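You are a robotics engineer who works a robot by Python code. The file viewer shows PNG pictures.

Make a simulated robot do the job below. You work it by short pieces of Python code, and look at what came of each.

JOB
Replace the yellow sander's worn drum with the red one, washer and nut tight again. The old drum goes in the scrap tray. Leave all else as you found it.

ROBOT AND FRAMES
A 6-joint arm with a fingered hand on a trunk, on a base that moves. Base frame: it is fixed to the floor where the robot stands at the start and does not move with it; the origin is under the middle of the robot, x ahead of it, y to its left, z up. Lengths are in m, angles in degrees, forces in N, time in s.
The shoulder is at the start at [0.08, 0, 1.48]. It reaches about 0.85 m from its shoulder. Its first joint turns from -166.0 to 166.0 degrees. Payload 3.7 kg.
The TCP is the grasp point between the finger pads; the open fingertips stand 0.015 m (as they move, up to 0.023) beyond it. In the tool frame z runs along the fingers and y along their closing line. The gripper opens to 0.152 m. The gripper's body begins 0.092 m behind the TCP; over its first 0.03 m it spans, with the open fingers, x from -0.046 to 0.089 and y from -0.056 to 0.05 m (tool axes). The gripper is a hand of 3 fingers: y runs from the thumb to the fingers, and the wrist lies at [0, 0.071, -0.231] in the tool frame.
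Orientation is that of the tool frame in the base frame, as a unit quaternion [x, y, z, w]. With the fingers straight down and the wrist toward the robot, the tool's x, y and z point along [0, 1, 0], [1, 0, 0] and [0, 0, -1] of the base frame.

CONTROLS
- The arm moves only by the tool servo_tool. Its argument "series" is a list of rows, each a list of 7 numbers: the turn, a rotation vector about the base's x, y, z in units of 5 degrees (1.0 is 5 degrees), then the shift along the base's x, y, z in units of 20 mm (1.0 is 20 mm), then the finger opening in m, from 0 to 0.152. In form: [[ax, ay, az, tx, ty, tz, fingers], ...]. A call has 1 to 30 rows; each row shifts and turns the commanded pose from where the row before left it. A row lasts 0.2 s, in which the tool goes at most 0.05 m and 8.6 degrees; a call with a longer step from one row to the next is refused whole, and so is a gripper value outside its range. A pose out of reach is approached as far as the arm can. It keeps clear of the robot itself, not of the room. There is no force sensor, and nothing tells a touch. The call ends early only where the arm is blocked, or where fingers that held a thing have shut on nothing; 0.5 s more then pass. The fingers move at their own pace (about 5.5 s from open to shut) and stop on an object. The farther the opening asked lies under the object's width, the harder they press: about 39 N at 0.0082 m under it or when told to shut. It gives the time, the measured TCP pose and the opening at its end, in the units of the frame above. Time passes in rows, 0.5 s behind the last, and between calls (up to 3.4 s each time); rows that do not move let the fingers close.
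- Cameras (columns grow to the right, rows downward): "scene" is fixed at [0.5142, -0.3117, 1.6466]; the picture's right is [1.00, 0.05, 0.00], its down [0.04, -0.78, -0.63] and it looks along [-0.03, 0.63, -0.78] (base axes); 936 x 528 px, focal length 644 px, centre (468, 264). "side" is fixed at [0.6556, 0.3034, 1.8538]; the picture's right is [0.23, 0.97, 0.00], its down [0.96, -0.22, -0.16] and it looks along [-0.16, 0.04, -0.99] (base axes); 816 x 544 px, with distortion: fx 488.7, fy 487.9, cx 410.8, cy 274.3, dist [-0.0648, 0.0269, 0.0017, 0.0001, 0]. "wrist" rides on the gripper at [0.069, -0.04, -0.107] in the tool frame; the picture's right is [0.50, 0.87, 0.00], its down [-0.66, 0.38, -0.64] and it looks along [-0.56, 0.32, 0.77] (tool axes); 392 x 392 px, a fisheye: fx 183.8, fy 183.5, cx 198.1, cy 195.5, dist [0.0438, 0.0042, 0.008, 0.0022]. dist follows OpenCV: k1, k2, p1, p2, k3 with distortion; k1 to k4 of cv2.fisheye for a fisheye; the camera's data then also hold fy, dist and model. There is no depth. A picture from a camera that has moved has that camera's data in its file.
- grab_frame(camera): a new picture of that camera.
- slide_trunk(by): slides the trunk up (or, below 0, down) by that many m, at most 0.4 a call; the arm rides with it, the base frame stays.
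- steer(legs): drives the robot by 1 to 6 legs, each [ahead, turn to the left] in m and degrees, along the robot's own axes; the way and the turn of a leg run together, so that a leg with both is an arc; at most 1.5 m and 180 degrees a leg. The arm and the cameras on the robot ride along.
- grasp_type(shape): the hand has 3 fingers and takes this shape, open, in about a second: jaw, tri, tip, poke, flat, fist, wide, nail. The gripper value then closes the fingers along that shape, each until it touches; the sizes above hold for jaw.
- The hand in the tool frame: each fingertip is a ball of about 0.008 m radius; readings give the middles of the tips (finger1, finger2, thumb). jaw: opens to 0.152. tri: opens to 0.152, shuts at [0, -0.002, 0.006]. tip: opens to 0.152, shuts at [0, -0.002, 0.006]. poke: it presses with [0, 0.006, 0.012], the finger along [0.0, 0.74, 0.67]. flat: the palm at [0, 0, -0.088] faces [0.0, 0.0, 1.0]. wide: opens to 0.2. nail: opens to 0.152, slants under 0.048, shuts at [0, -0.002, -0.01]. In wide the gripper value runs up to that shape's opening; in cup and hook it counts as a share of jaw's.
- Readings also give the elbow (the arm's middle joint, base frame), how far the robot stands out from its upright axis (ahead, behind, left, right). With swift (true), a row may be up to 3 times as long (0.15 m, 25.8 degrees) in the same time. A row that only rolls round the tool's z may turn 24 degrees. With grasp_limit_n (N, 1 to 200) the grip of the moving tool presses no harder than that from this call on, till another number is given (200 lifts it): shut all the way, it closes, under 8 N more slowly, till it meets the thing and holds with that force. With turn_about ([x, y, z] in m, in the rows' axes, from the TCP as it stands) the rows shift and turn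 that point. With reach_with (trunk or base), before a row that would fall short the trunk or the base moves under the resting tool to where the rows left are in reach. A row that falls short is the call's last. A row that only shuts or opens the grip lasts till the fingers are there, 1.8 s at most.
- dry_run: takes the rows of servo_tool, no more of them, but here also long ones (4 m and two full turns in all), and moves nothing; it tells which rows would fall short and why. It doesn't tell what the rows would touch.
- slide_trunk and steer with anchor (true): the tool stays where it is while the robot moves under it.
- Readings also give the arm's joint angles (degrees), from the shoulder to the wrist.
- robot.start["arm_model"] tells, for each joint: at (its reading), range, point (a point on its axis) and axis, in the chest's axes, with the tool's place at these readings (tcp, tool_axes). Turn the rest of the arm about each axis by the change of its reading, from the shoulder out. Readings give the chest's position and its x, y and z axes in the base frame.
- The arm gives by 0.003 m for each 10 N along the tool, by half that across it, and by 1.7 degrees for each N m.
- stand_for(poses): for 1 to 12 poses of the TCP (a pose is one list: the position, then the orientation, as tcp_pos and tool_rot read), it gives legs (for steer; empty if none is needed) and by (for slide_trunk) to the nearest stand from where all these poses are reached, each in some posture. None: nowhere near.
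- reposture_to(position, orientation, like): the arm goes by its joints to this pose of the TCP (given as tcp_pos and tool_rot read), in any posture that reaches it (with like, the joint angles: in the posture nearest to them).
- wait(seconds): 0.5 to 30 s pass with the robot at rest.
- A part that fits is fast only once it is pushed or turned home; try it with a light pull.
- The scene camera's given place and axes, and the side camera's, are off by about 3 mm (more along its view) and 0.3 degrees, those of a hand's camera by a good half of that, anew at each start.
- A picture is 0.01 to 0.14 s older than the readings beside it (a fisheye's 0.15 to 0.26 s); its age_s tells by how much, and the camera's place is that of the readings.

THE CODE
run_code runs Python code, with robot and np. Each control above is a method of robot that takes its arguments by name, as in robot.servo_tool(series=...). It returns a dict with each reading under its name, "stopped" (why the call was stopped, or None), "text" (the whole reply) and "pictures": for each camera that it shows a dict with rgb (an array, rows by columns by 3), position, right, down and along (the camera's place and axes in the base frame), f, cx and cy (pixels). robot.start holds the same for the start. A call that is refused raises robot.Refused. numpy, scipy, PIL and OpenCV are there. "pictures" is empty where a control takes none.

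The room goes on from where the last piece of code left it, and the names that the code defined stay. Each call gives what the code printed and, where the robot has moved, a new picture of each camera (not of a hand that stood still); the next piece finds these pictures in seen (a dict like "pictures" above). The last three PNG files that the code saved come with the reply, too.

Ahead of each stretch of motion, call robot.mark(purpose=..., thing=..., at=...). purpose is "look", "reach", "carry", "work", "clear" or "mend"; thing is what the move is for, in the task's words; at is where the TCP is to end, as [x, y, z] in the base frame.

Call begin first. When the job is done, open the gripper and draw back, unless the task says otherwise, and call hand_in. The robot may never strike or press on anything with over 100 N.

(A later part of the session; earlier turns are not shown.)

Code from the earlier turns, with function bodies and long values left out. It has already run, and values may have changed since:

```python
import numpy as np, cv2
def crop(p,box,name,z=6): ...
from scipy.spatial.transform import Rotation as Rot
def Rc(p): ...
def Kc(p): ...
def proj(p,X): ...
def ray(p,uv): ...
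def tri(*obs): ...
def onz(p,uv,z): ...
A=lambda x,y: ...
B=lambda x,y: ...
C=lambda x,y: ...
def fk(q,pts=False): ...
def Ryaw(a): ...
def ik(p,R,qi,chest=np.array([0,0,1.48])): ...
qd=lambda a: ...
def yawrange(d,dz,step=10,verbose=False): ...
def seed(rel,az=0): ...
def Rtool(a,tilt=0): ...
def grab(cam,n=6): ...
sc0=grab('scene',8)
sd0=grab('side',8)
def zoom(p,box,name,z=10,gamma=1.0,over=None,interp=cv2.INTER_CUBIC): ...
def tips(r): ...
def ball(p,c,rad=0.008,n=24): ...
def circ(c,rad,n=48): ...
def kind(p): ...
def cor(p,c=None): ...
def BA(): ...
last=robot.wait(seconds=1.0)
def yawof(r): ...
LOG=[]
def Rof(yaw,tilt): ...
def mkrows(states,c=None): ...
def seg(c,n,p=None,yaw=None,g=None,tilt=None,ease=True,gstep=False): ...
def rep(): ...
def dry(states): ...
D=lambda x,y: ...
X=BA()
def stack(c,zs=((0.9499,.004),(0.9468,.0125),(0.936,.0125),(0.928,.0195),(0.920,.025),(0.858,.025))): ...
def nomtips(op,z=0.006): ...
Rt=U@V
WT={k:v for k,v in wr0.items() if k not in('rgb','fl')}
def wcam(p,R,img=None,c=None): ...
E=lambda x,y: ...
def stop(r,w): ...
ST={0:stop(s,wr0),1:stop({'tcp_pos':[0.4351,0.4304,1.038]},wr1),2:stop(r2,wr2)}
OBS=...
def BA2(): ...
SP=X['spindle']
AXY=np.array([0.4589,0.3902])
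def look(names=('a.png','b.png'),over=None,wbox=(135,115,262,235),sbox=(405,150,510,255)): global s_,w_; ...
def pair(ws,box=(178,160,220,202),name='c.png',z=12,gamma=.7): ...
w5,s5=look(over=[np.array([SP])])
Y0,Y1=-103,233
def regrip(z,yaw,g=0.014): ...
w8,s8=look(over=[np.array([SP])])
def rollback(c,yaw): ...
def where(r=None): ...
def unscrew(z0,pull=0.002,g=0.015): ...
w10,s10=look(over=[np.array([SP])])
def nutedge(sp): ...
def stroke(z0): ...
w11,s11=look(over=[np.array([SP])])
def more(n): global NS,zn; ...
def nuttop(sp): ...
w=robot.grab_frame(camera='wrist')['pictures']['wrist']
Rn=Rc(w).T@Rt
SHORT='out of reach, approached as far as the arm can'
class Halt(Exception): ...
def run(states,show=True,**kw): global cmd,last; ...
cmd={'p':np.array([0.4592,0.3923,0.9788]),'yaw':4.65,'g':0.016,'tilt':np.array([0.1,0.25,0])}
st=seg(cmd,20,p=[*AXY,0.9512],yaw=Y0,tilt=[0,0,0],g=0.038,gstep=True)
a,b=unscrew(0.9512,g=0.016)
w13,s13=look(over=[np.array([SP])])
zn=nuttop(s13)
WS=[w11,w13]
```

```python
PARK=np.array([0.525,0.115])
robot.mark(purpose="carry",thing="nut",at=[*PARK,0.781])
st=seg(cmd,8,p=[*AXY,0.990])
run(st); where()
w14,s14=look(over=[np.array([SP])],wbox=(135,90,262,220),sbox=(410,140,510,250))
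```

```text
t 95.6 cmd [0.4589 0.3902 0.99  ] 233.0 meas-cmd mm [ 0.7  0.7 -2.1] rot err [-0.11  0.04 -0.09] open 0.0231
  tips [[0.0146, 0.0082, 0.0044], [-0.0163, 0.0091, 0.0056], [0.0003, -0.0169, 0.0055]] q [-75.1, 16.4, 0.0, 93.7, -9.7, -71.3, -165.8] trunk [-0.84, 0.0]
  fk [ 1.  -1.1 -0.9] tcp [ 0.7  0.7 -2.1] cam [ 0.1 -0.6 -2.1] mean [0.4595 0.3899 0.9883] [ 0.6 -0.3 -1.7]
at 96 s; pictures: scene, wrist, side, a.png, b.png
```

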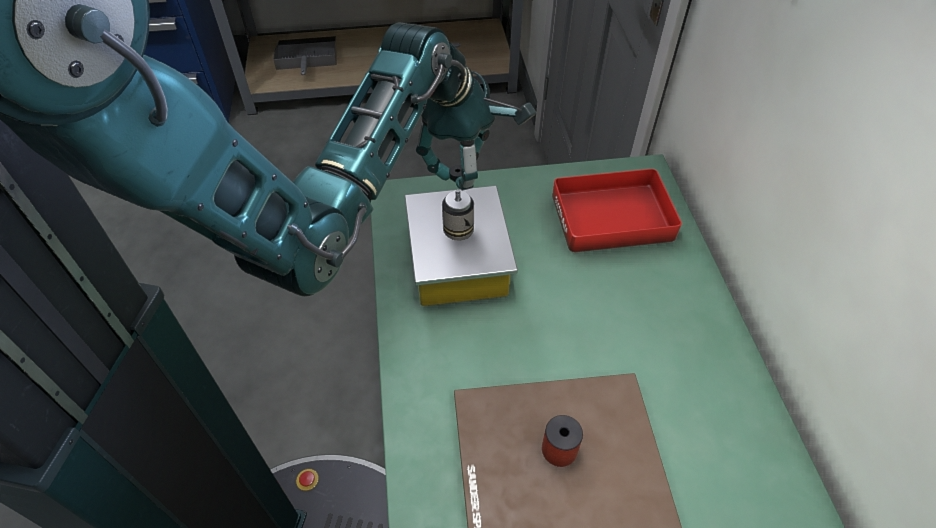

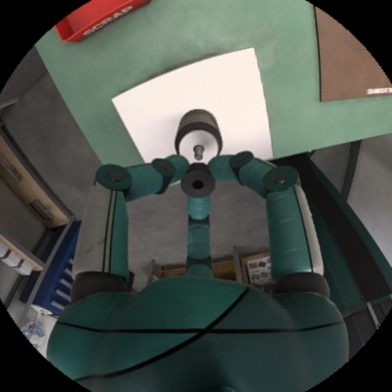

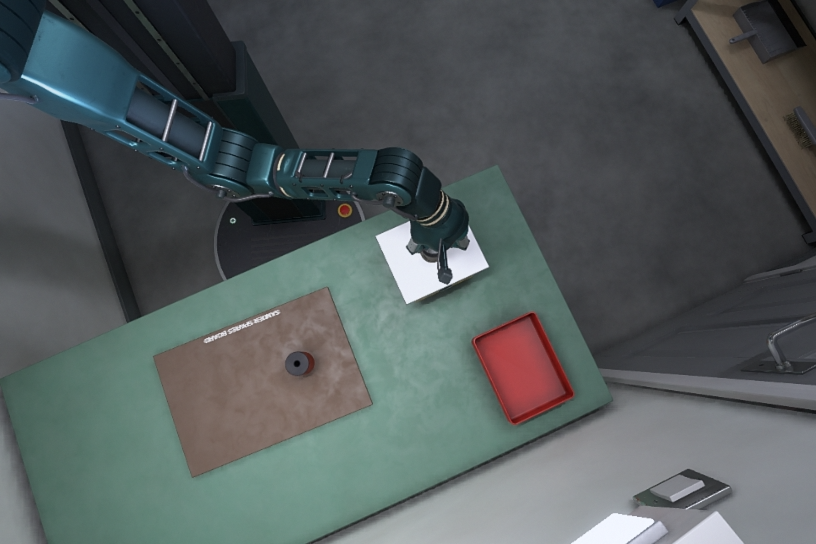

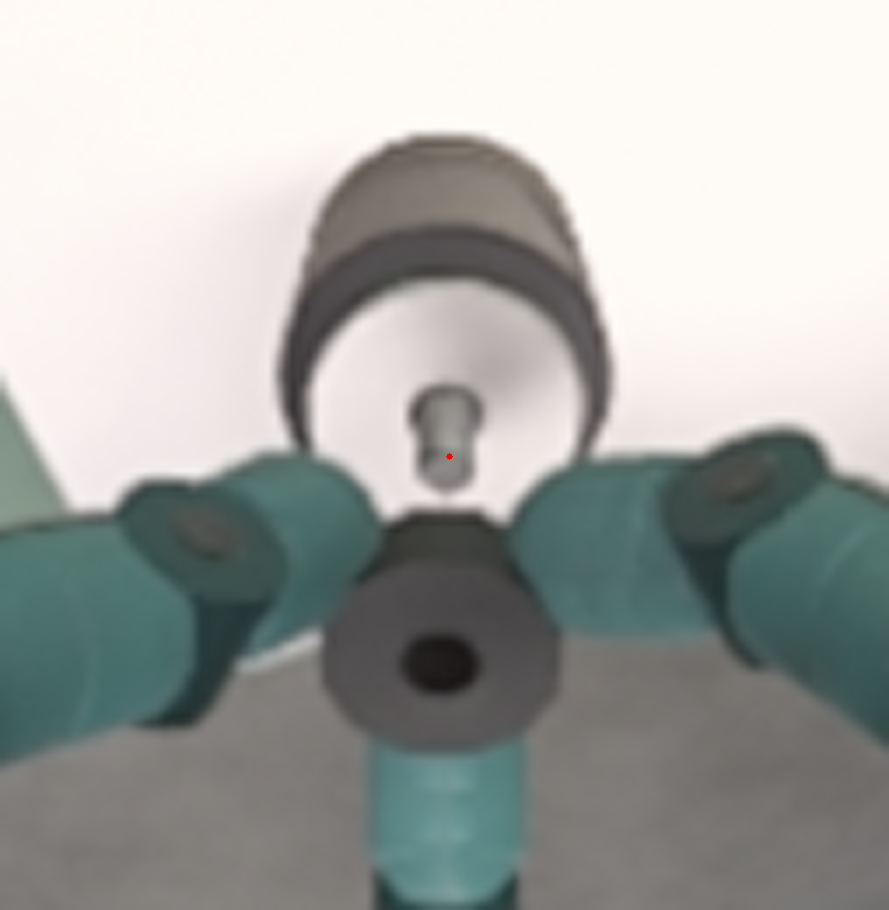

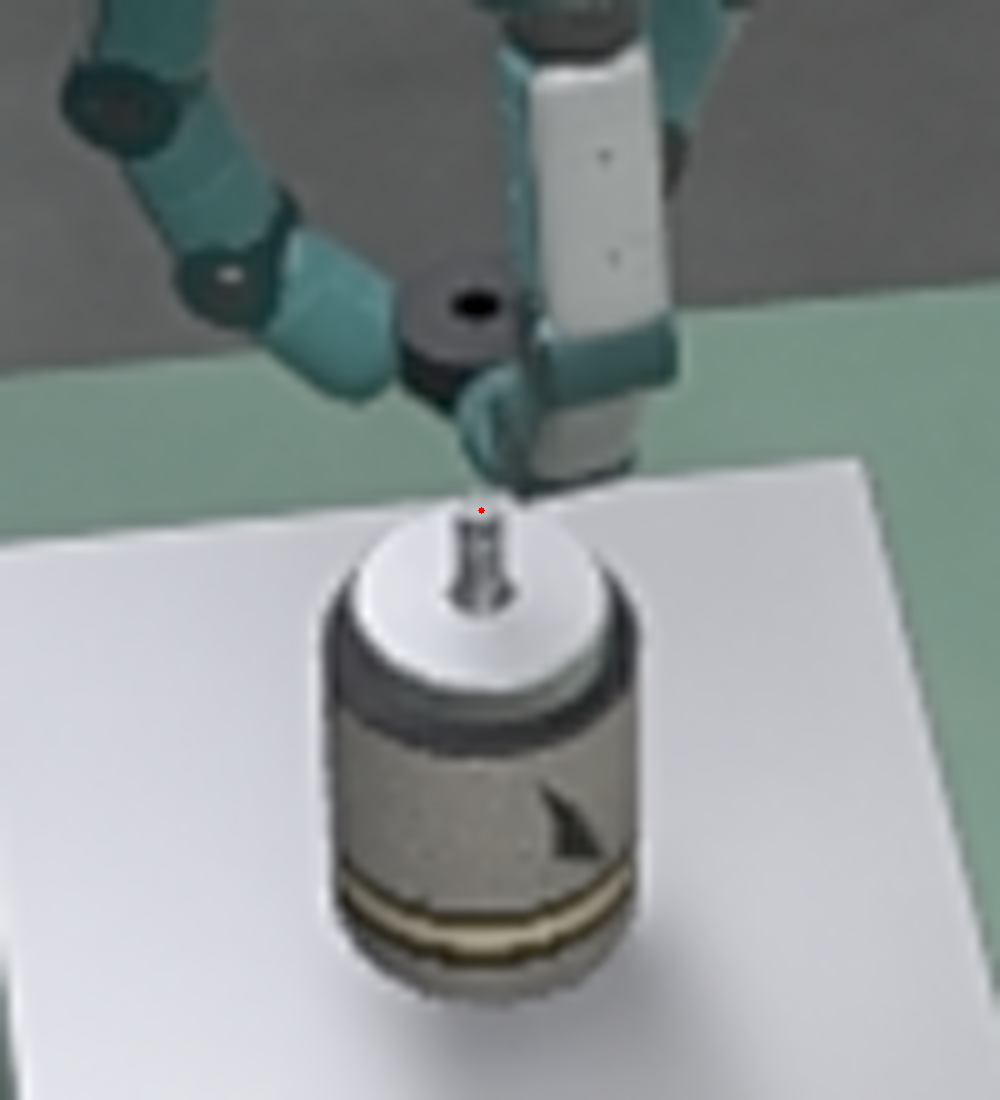

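```python
from scipy.interpolate import BSpline
def curve(c,n,pts,yaw=None,g=None,tilt=None,gstep=True,rot=(0,1)):
    P_=np.array([c['p']]+[np.array(p,float) for p in pts]); k=min(3,len(P_)-1)
    kn=np.r_[[0]*k,np.linspace(0,1,len(P_)-k+1),[1]*k]; sp=BSpline(kn,P_,k)
    uu=np.linspace(0,1,400); Q=sp(uu); L=np.r_[0,np.cumsum(np.linalg.norm(np.diff(Q,axis=0),axis=1))]; L/=L[-1]
    out=[]; y1=c['yaw'] if yaw is None else yaw; g1=c['g'] if g is None else g; t1=c['tilt'] if tilt is None else np.array(tilt,float)
    for i in range(1,n+1):
        t=i/n; u=t*t*(3-2*t); v=np.clip((t-rot[0])/(rot[1]-rot[0]),0,1); v=v*v*(3-2*v)
        out.append({'p':sp(np.interp(u,L,uu)),'yaw':c['yaw']+(y1-c['yaw'])*v,'tilt':c['tilt']+(t1-c['tilt'])*v,'g':g1 if gstep else c['g']+(g1-c['g'])*t})
    return out
cmd['p']=np.array([0.4592,0.3901,0.9885])
YP=186
st=curve(cmd,17,[[0.475,0.30,0.995],[*PARK,0.95],[*PARK,0.788]],yaw=YP,rot=(0,.7))
st+=seg(st[-1],3,p=[*PARK,0.7805],ease=False)
print(np.array([s_['p'] for s_ in st]))
run(st); where()
w15,s15=look(over=[np.array([[*PARK,0.7652]])],sbox=(440,350,560,470))
```

```text
[[0.4599 0.3863 0.9887]
 [0.4619 0.3755 0.9891]
 [0.4653 0.3587 0.9888]
 [0.4699 0.3369 0.987 ]
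 [0.4757 0.3112 0.9831]
 [0.4823 0.2828 0.9765]
 [0.4896 0.2528 0.9668]
 [0.497  0.2228 0.9535]
 [0.5043 0.1941 0.9364]
 [0.5109 0.1685 0.9155]
 [0.5164 0.1475 0.8916]
 [0.5204 0.1322 0.8662]
 [0.523  0.1226 0.8416]
 [0.5243 0.1175 0.8199]
 [0.5249 0.1155 0.8028]
 [0.525  0.115  0.7919]
 [0.525  0.115  0.788 ]
 [0.525  0.115  0.7855]
 [0.525  0.115  0.783 ]
 [0.525  0.115  0.7805]]
t 100.1 cmd [0.525  0.115  0.7805] 186.0 meas-cmd mm [1.7 1.1 2.5] rot err [ 0.16  0.01 -0.16] open 0.0233
  tips [[0.0146, 0.0082, 0.0044], [-0.0163, 0.0091, 0.0056], [0.0003, -0.0169, 0.0055]] q [-42.7, -6.4, 0.0, 76.0, -30.7, -37.3, -131.7] trunk [-0.84, 0.0]
  fk [ 0.2 -0.8  2.1] tcp [1.7 1.1 2.5] cam [1.4 0.4 3.5] mean [0.5261 0.1153 0.7832] [1.1 0.3 2.7]
at 100 s; pictures: scene, wrist, side, a.png, b.png
```

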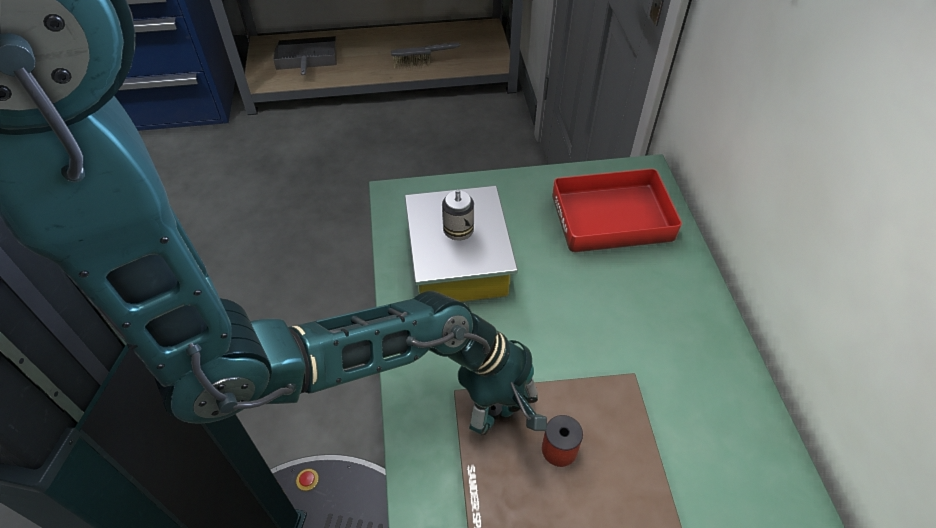

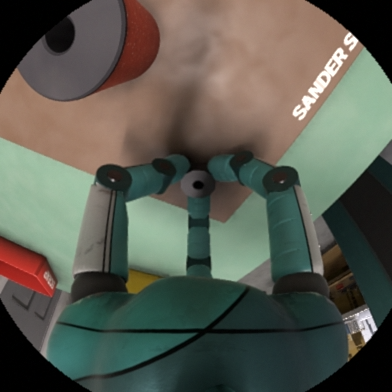

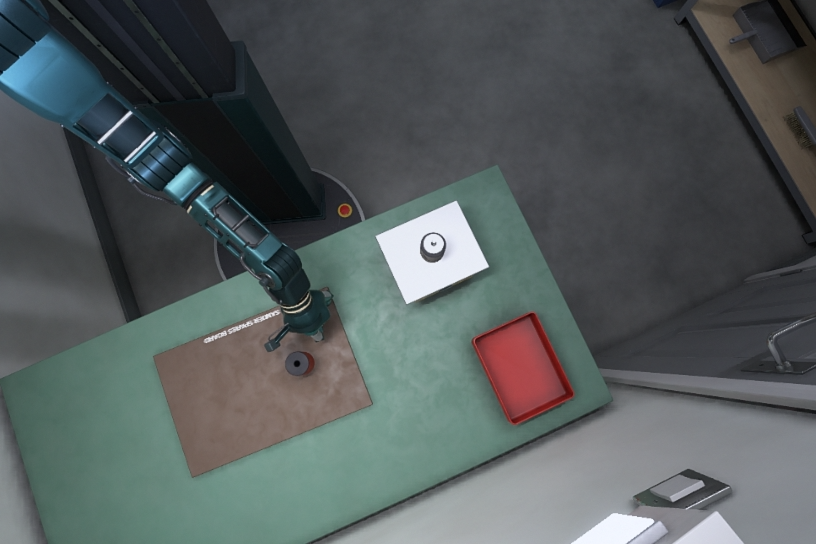

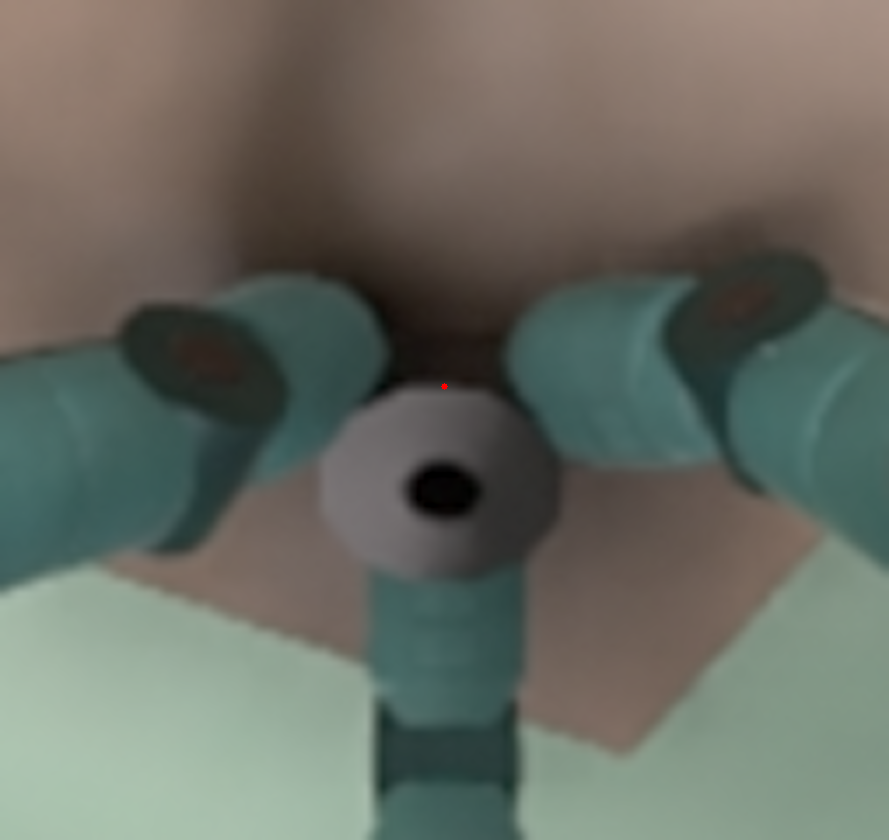

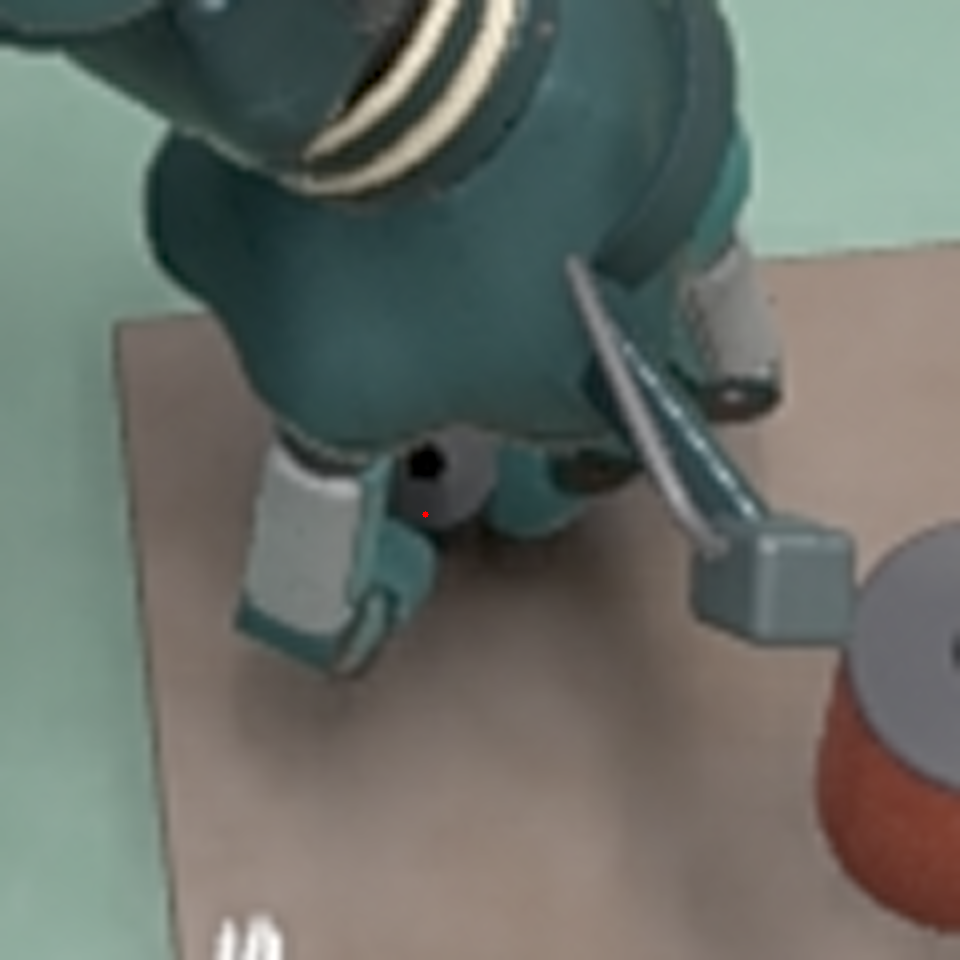

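```python
def here():
    w=grab('wrist',4); R=Rc(w).T@Rt; r=last
    ch=np.array(r['chest position']); Ax=np.array(r['chest axes']).T
    reads=[ch+Ax@fk(np.array(r['joint angles']))[0],np.array(r['tcp_pos']),w['position']-R@WT['position']]
    return {'reads':reads,'R':R,'p':np.mean(reads,0)},w
ST[3],wr3=here()
W3=wcam(ST[3]['p'],ST[3]['R'],wr3); RD=X['red']
ov=[circ(RD,.025),circ(RD,.006),circ(RD-[0,0,.061],.025),np.array([X['board1']]),np.linspace(X['board1'],X['board2'],60)]
zoom(W3,(0,0,250,240),'a.png',5,0.8,ov)
zoom(cor(sc0),(530,405,595,475),'b.png',14,0.8,ov)
zoom(cor(sd0),(275,342,325,386),'c.png',18,0.8,ov)
```

```text
at 100 s; pictures: a.png, b.png, c.png
```

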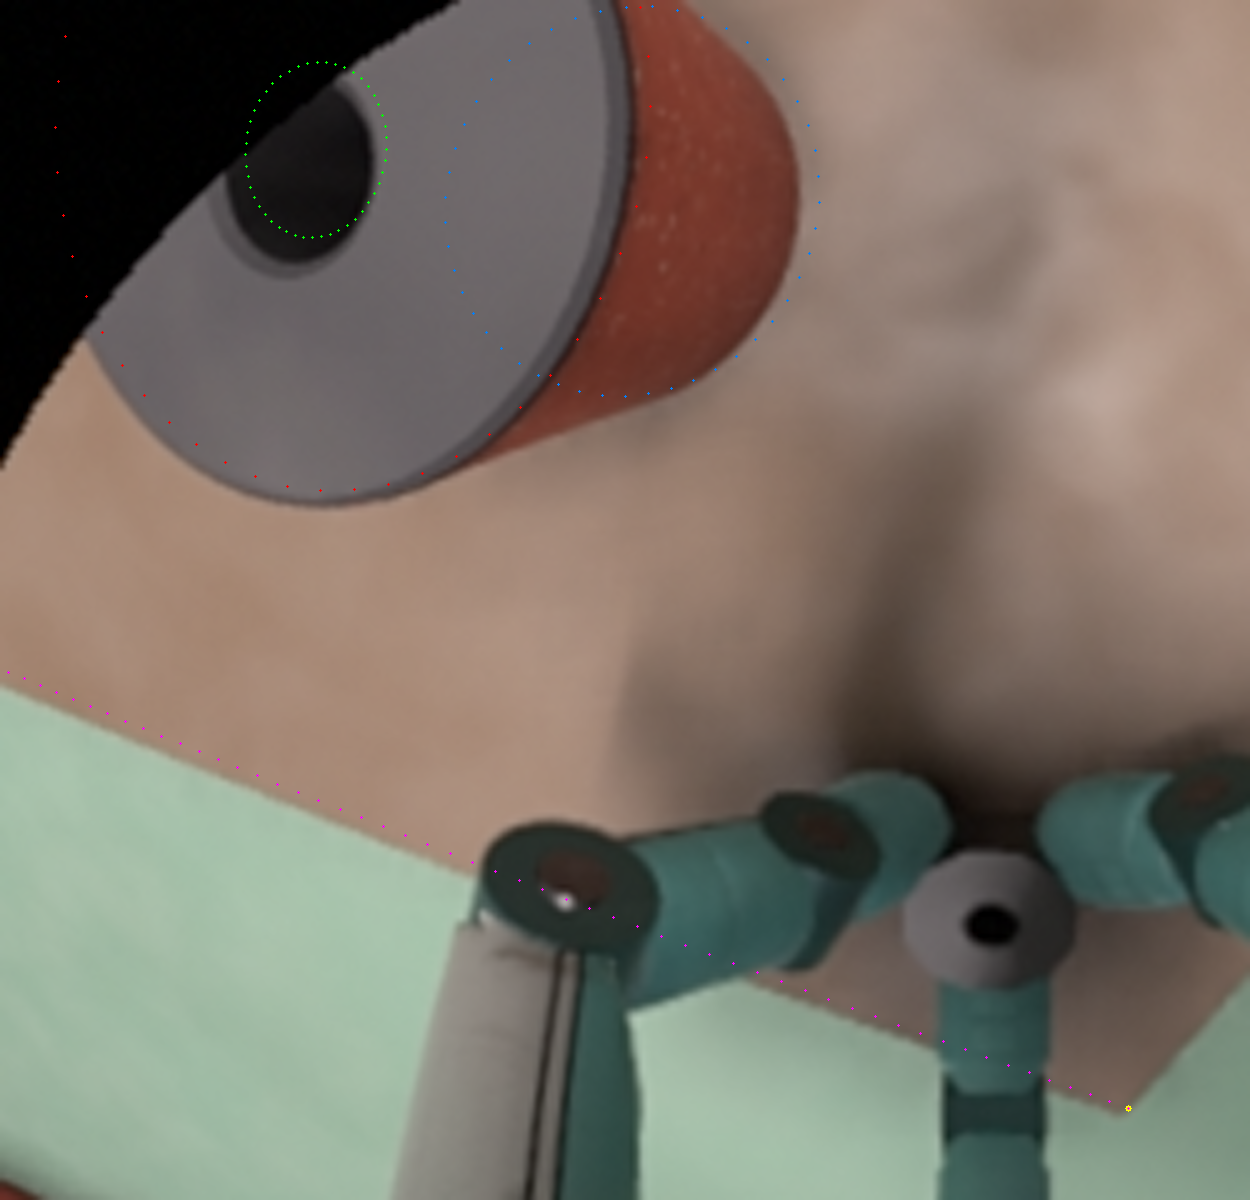

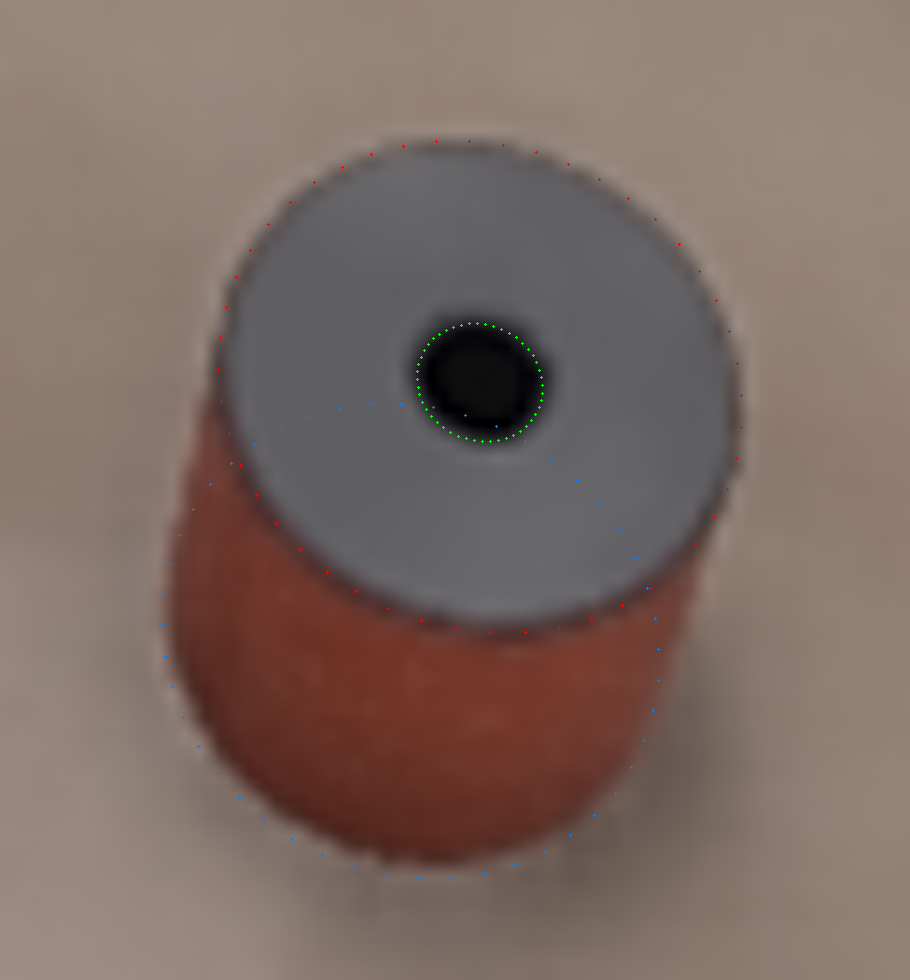

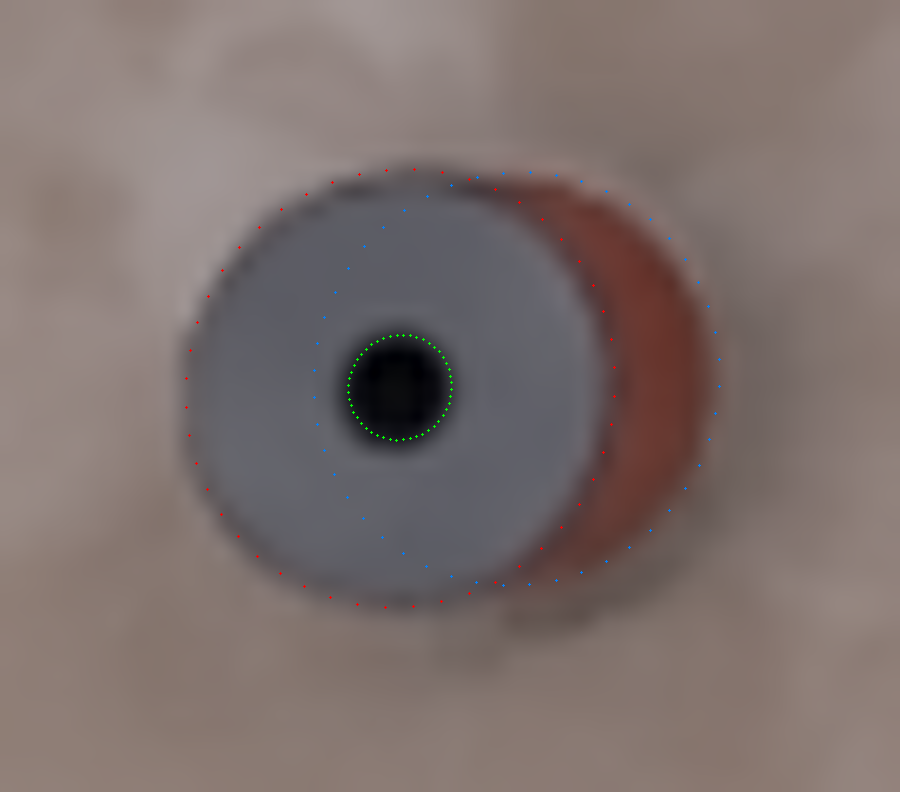

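```python
X['nutP']=np.array([0.526,0.115,0.785])
OBS+=[('wrist',3,'red',(297/5,173/5),.7),('wrist',3,'board1',(1123/5,1114/5),.5),('wrist',3,'nutP',(991/5,925/5),.3),('scene',3,'nutP',(440+426/8,350+463/8),.3)]
BA2()
W3=wcam(ST[3]['p'],ST[3]['R'],wr3); RD=X['red']
ov=[circ(RD,.025),circ(RD,.00635),circ(RD-[0,0,.060],.025),circ(RD-[0,0,.057],.025),np.array([X['board1']]),np.linspace(X['board1'],X['board2'],60)]
zoom(W3,(0,0,250,240),'a.png',5,0.8,ov)
print((X['nutP']-ST[3]['p'])*1000)
```

```text
scene [-2.1326 -1.0017  8.3021] [0.1513 0.2107 0.1498]
side [ 0.0587 -0.622   2.1642] [0.0152 0.2484 0.1033]
wrist [-0.1577  2.3489  0.0685] [0.1139 0.1414 0.2838]
0 [0.1846 0.4716 1.0393] [array([-1.4, -0. , -0.6]), array([-0.5,  0.8, -0.4])]
1 [0.4349 0.4294 1.0384] [array([ 0.2,  1. , -0.4]), array([ 0.4, -1.5,  0.9])]
2 [0.4572 0.3883 0.9722] [array([1.8, 0.6, 0.6]), array([-1.1, -1.6, -0.6])]
3 [0.526  0.1149 0.7831] [array([-0.8, -0.7, -0.5]), array([ 0.7,  1.2, -0.1]), array([0.4, 0.5, 0.9])]
{'c1': array([0.3624, 0.4661, 0.8589]), 'c2': array([0.5166, 0.4974, 0.8589]), 'c3': array([0.5535, 0.3142, 0.859 ]), 'c4': array([0.4001, 0.2828, 0.8588]), 'table1': array([0.2698, 0.5976, 0.7596]), 'table2': array([0.8531, 0.7073, 0.7596]), 'board1': array([0.4663, 0.1518, 0.7661]), 'board2': array([0.7398, 0.1949, 0.7661]), 'red': array([0.62  , 0.0658, 0.8271]), 'estop': array([-0.0809,  0.1909,  0.2548]), 'spindle': array([0.4587, 0.3901, 0.9497]), 'nutP': array([0.5246, 0.1178, 0.7833])}
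rms 0.5535770003220032 1.75339414543918
[-1.3826  2.9008  0.1521]
at 100 s; pictures: a.png
```

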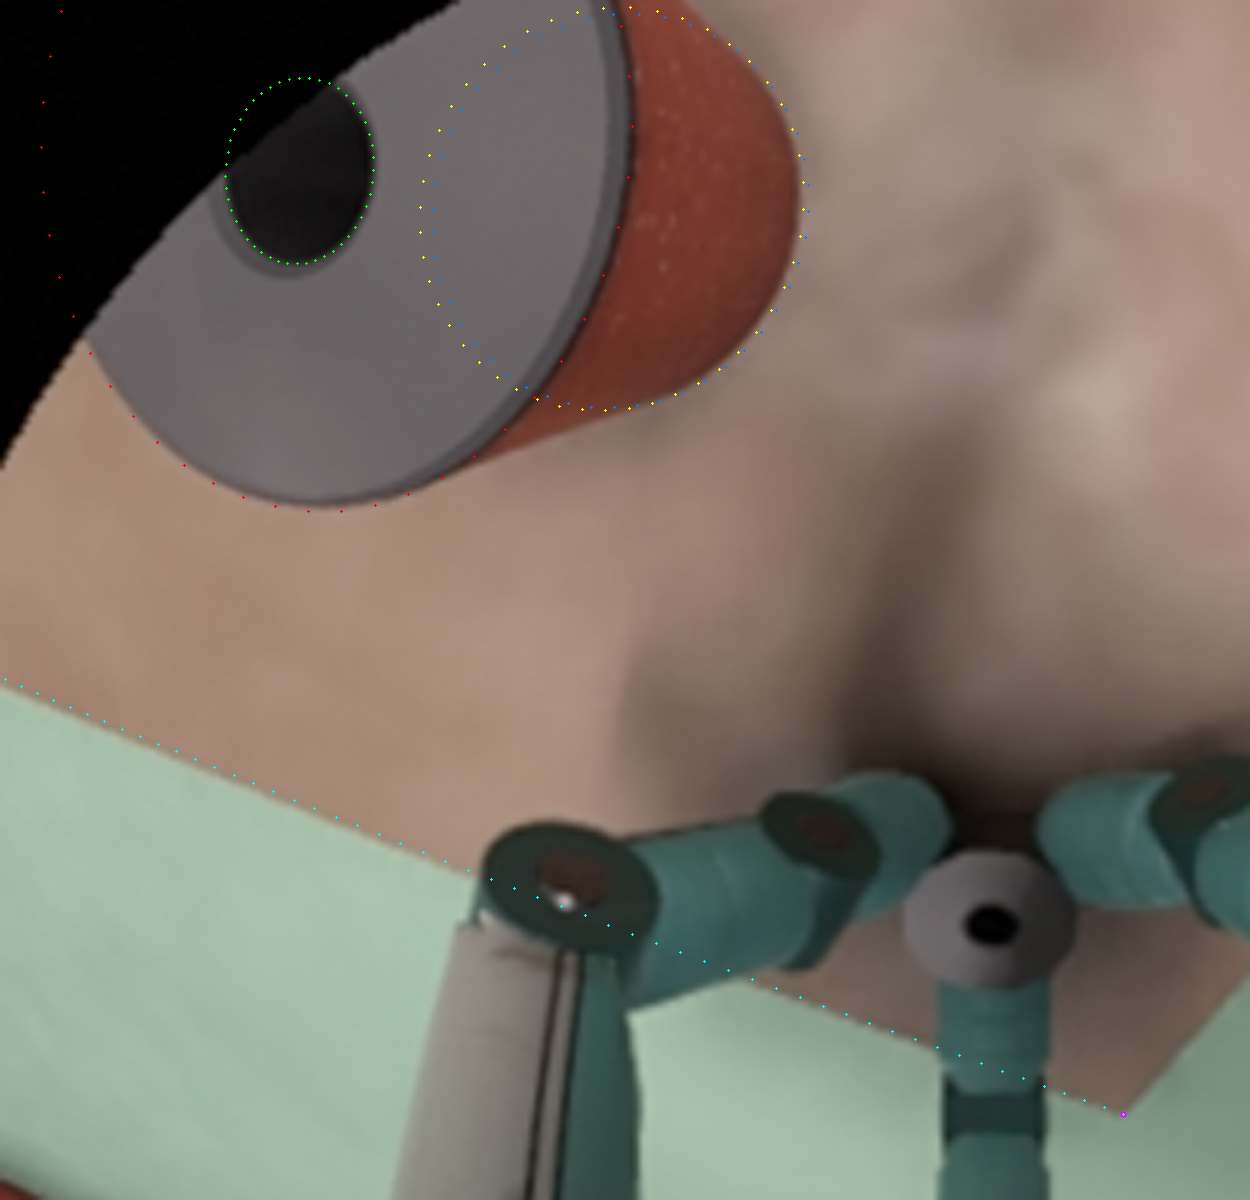

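```python
sc4=grab('scene',6); sd4=grab('side',6); SP=X['spindle']
ZS=((SP[2],.00325),(.9295,.0195),(.9235,.0195),(.922,.025),(.9295,.005),(.862,.025))
zoom(cor(sc4),(436,184,482,244),'a.png',18,0.7,stack(SP,ZS))
zoom(cor(sd4),(412,226,454,268),'b.png',22,0.8,stack(SP,ZS))
zoom(sc4,(438,186,478,220),'c.png',26,0.6,interp=cv2.INTER_NEAREST)
print(sc4['fl'][186:220,457:460].mean(1).round())
for z in (.930,.928,.926,.924,.922,.920): print(z,[proj(cor(sc4),[SP[0],SP[1]-r,z])[0,1].round(2) for r in(0,.005,.019,.020,.025)])
```

```text
[[ 92. 122. 109.]
 [ 93. 121. 109.]
 [ 95. 118. 110.]
 [128. 141. 140.]
 [167. 173. 177.]
 [160. 163. 169.]
 [ 82.  84.  89.]
 [ 90.  93.  97.]
 [122. 125. 129.]
 [119. 121. 126.]
 [108. 109. 114.]
 [101. 102. 106.]
 [104. 105. 109.]
 [106. 108. 113.]
 [108. 109. 115.]
 [156. 158. 166.]
 [203. 205. 214.]
 [200. 202. 212.]
 [200. 201. 212.]
 [200. 202. 212.]
 [204. 206. 216.]
 [212. 215. 223.]
 [177. 180. 185.]
 [ 74.  76.  77.]
 [ 53.  54.  55.]
 [ 61.  61.  62.]
 [ 43.  44.  45.]
 [ 37.  37.  39.]
 [ 41.  40.  42.]
 [ 48.  47.  46.]
 [109. 106. 102.]
 [ 98.  96.  90.]
 [ 98.  95.  89.]
 [ 99.  96.  90.]]
0.93 [np.float64(200.19), np.float64(202.53), np.float64(209.15), np.float64(209.62), np.float64(212.02)]
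0.928 [np.float64(201.11), np.float64(203.44), np.float64(210.06), np.float64(210.53), np.float64(212.93)]
0.926 [np.float64(202.02), np.float64(204.35), np.float64(210.96), np.float64(211.44), np.float64(213.83)]
0.924 [np.float64(202.93), np.float64(205.26), np.float64(211.87), np.float64(212.35), np.float64(214.74)]
0.922 [np.float64(203.83), np.float64(206.16), np.float64(212.77), np.float64(213.25), np.float64(215.64)]
0.92 [np.float64(204.73), np.float64(207.06), np.float64(213.67), np.float64(214.15), np.float64(216.54)]
at 100 s; pictures: a.png, b.png, c.png
```

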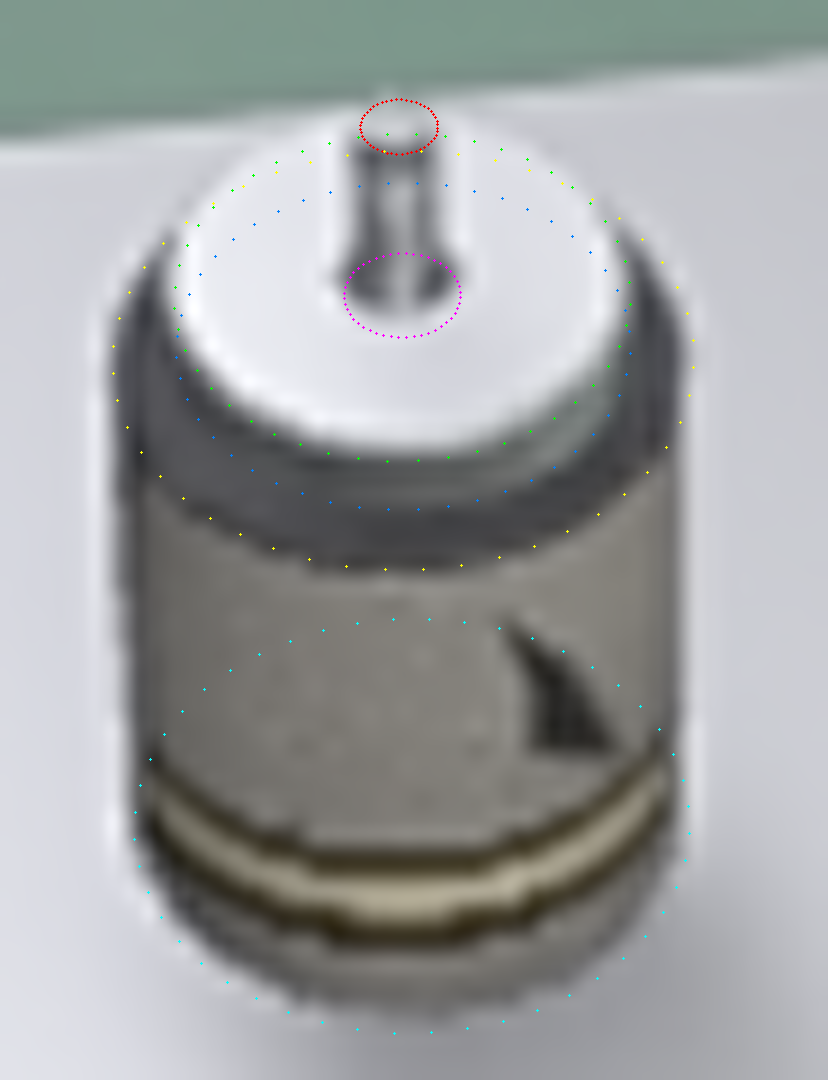

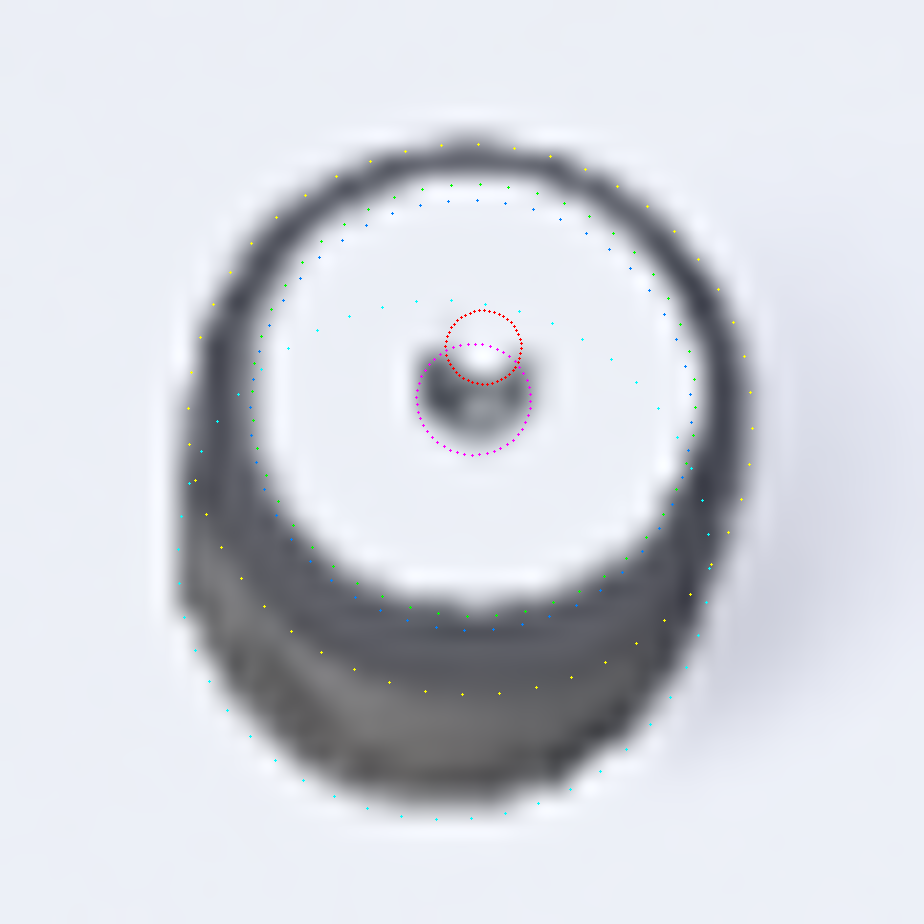

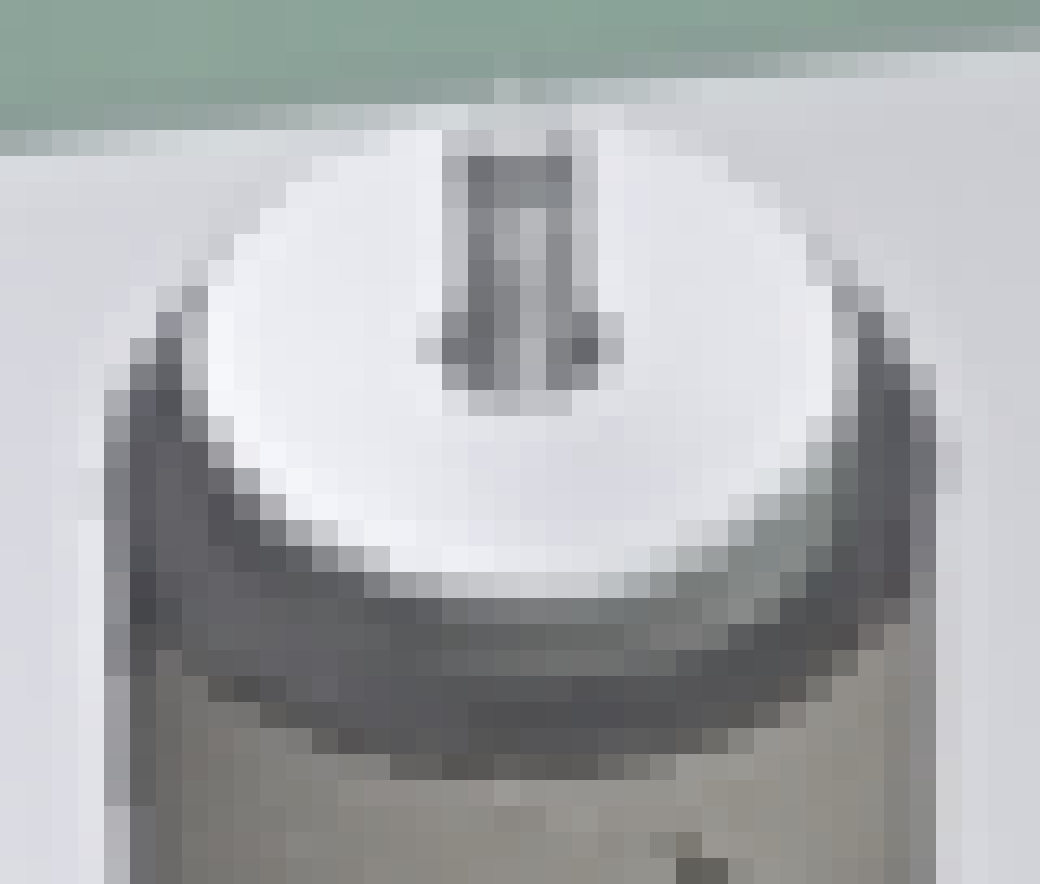

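```python
run(seg(cmd,1,p=[*PARK,0.7795])+seg({**cmd,'p':np.array([*PARK,0.7795])},1,g=0.034,gstep=True)); mN=where()
w16,s16=look(over=[np.array([[*PARK,0.7652]])],sbox=(440,350,560,470))
```

```text
t 101.8 cmd [0.525  0.115  0.7795] 186.0 meas-cmd mm [1.  1.5 2.7] rot err [ 0.15  0.17 -0.09] open 0.0362
  tips [[0.0192, 0.0102, 0.0047], [-0.0188, 0.0107, 0.0037], [-0.0005, -0.0211, 0.004]] q [-42.7, -6.2, 0.0, 75.8, -30.7, -37.2, -131.6] trunk [-0.84, 0.0]
  fk [1.4 0.6 3.2] tcp [1.  1.5 2.7] cam [-0.5  0.1  2.2] mean [0.5257 0.1157 0.7822] [0.7 0.7 2.7]
at 102 s; pictures: scene, wrist, side, a.png, b.png
```

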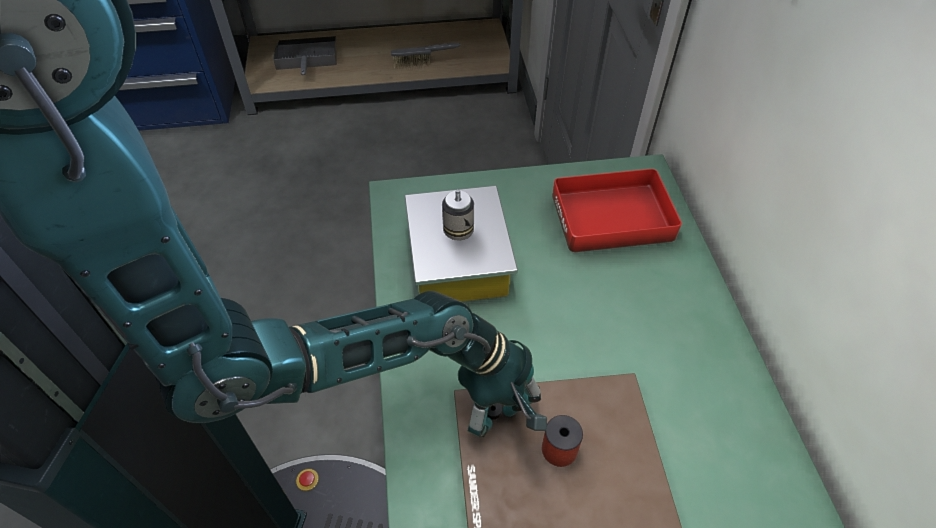

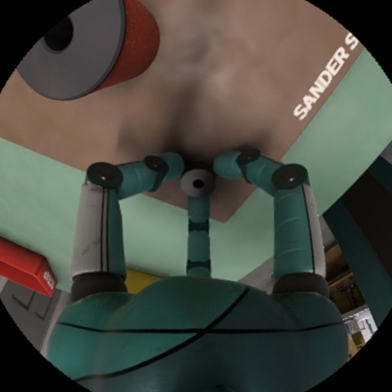

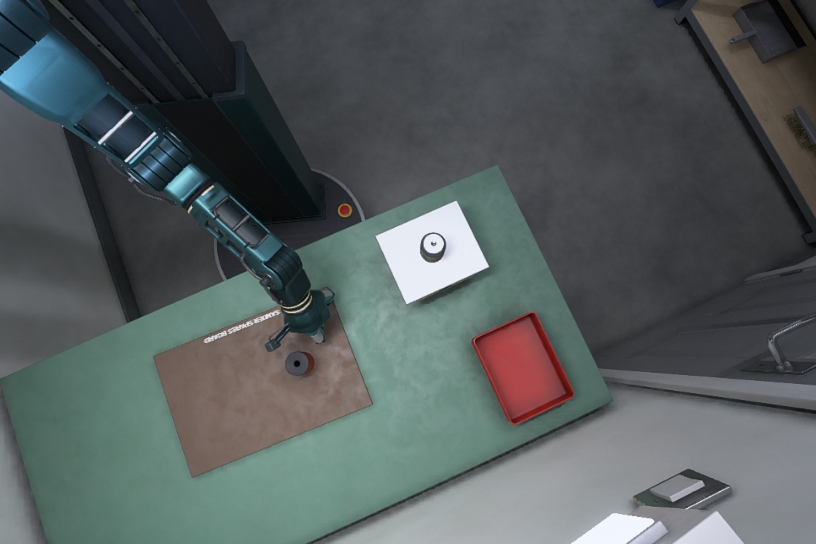

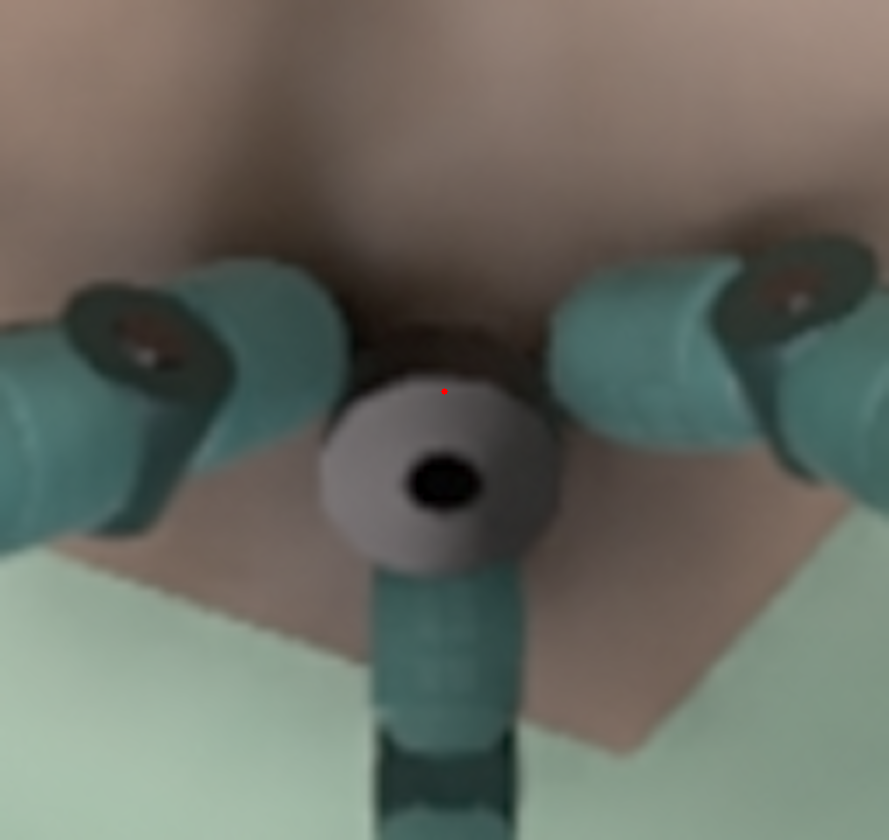

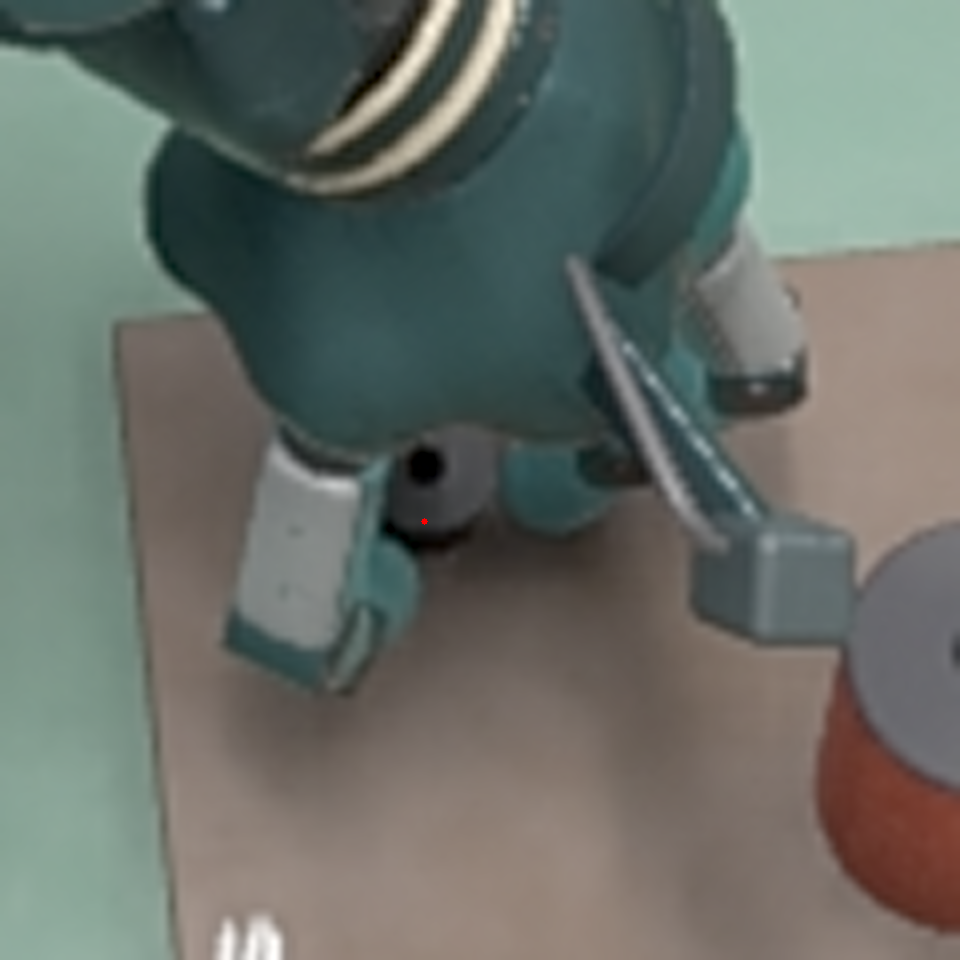

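```python
NUTP=np.array([0.5258,0.1153])
robot.mark(purpose="reach",thing="washer",at=[*AXY,0.939])
st=seg(cmd,2,p=[*PARK,0.795],ease=False,g=0.040)
st+=curve(st[-1],17,[[*PARK,0.95],[0.475,0.30,1.01],[*AXY,1.01],[*AXY,0.945]],yaw=231,g=0.054,rot=(0.25,1))
st+=seg(st[-1],2,p=[*AXY,0.941],ease=False)
print(np.array([s_['p'] for s_ in st])[-9:])
run(st); m=where()
w17,s17=look(over=stack(SP,((SP[2],.00325),(.9315,.0197),(.9232,.025))))
```

```text
[[0.4772 0.3029 1.0001]
 [0.4698 0.3361 1.0032]
 [0.4637 0.3652 0.9976]
 [0.4602 0.3831 0.9805]
 [0.4591 0.389  0.9619]
 [0.4589 0.3901 0.9494]
 [0.4589 0.3902 0.945 ]
 [0.4589 0.3902 0.943 ]
 [0.4589 0.3902 0.941 ]]
t 106.3 cmd [0.4589 0.3902 0.941 ] 231.0 meas-cmd mm [ 0.2  2.2 -1.4] rot err [ 0.05  0.47 -0.05] open 0.0532
  tips [[0.0306, 0.0182, 0.0063], [-0.0314, 0.019, 0.0058], [0.0, -0.0349, 0.0066]] q [-75.3, 15.7, 0.0, 84.4, -11.6, -61.8, -161.3] trunk [-0.84, 0.0]
  fk [0.8 2.2 0.5] tcp [ 0.2  2.2 -1.4] cam [-1.1  0.5  0. ] mean [0.4589 0.3918 0.9407] [-0.   1.6 -0.3]
at 106 s; pictures: scene, wrist, side, a.png, b.png
```

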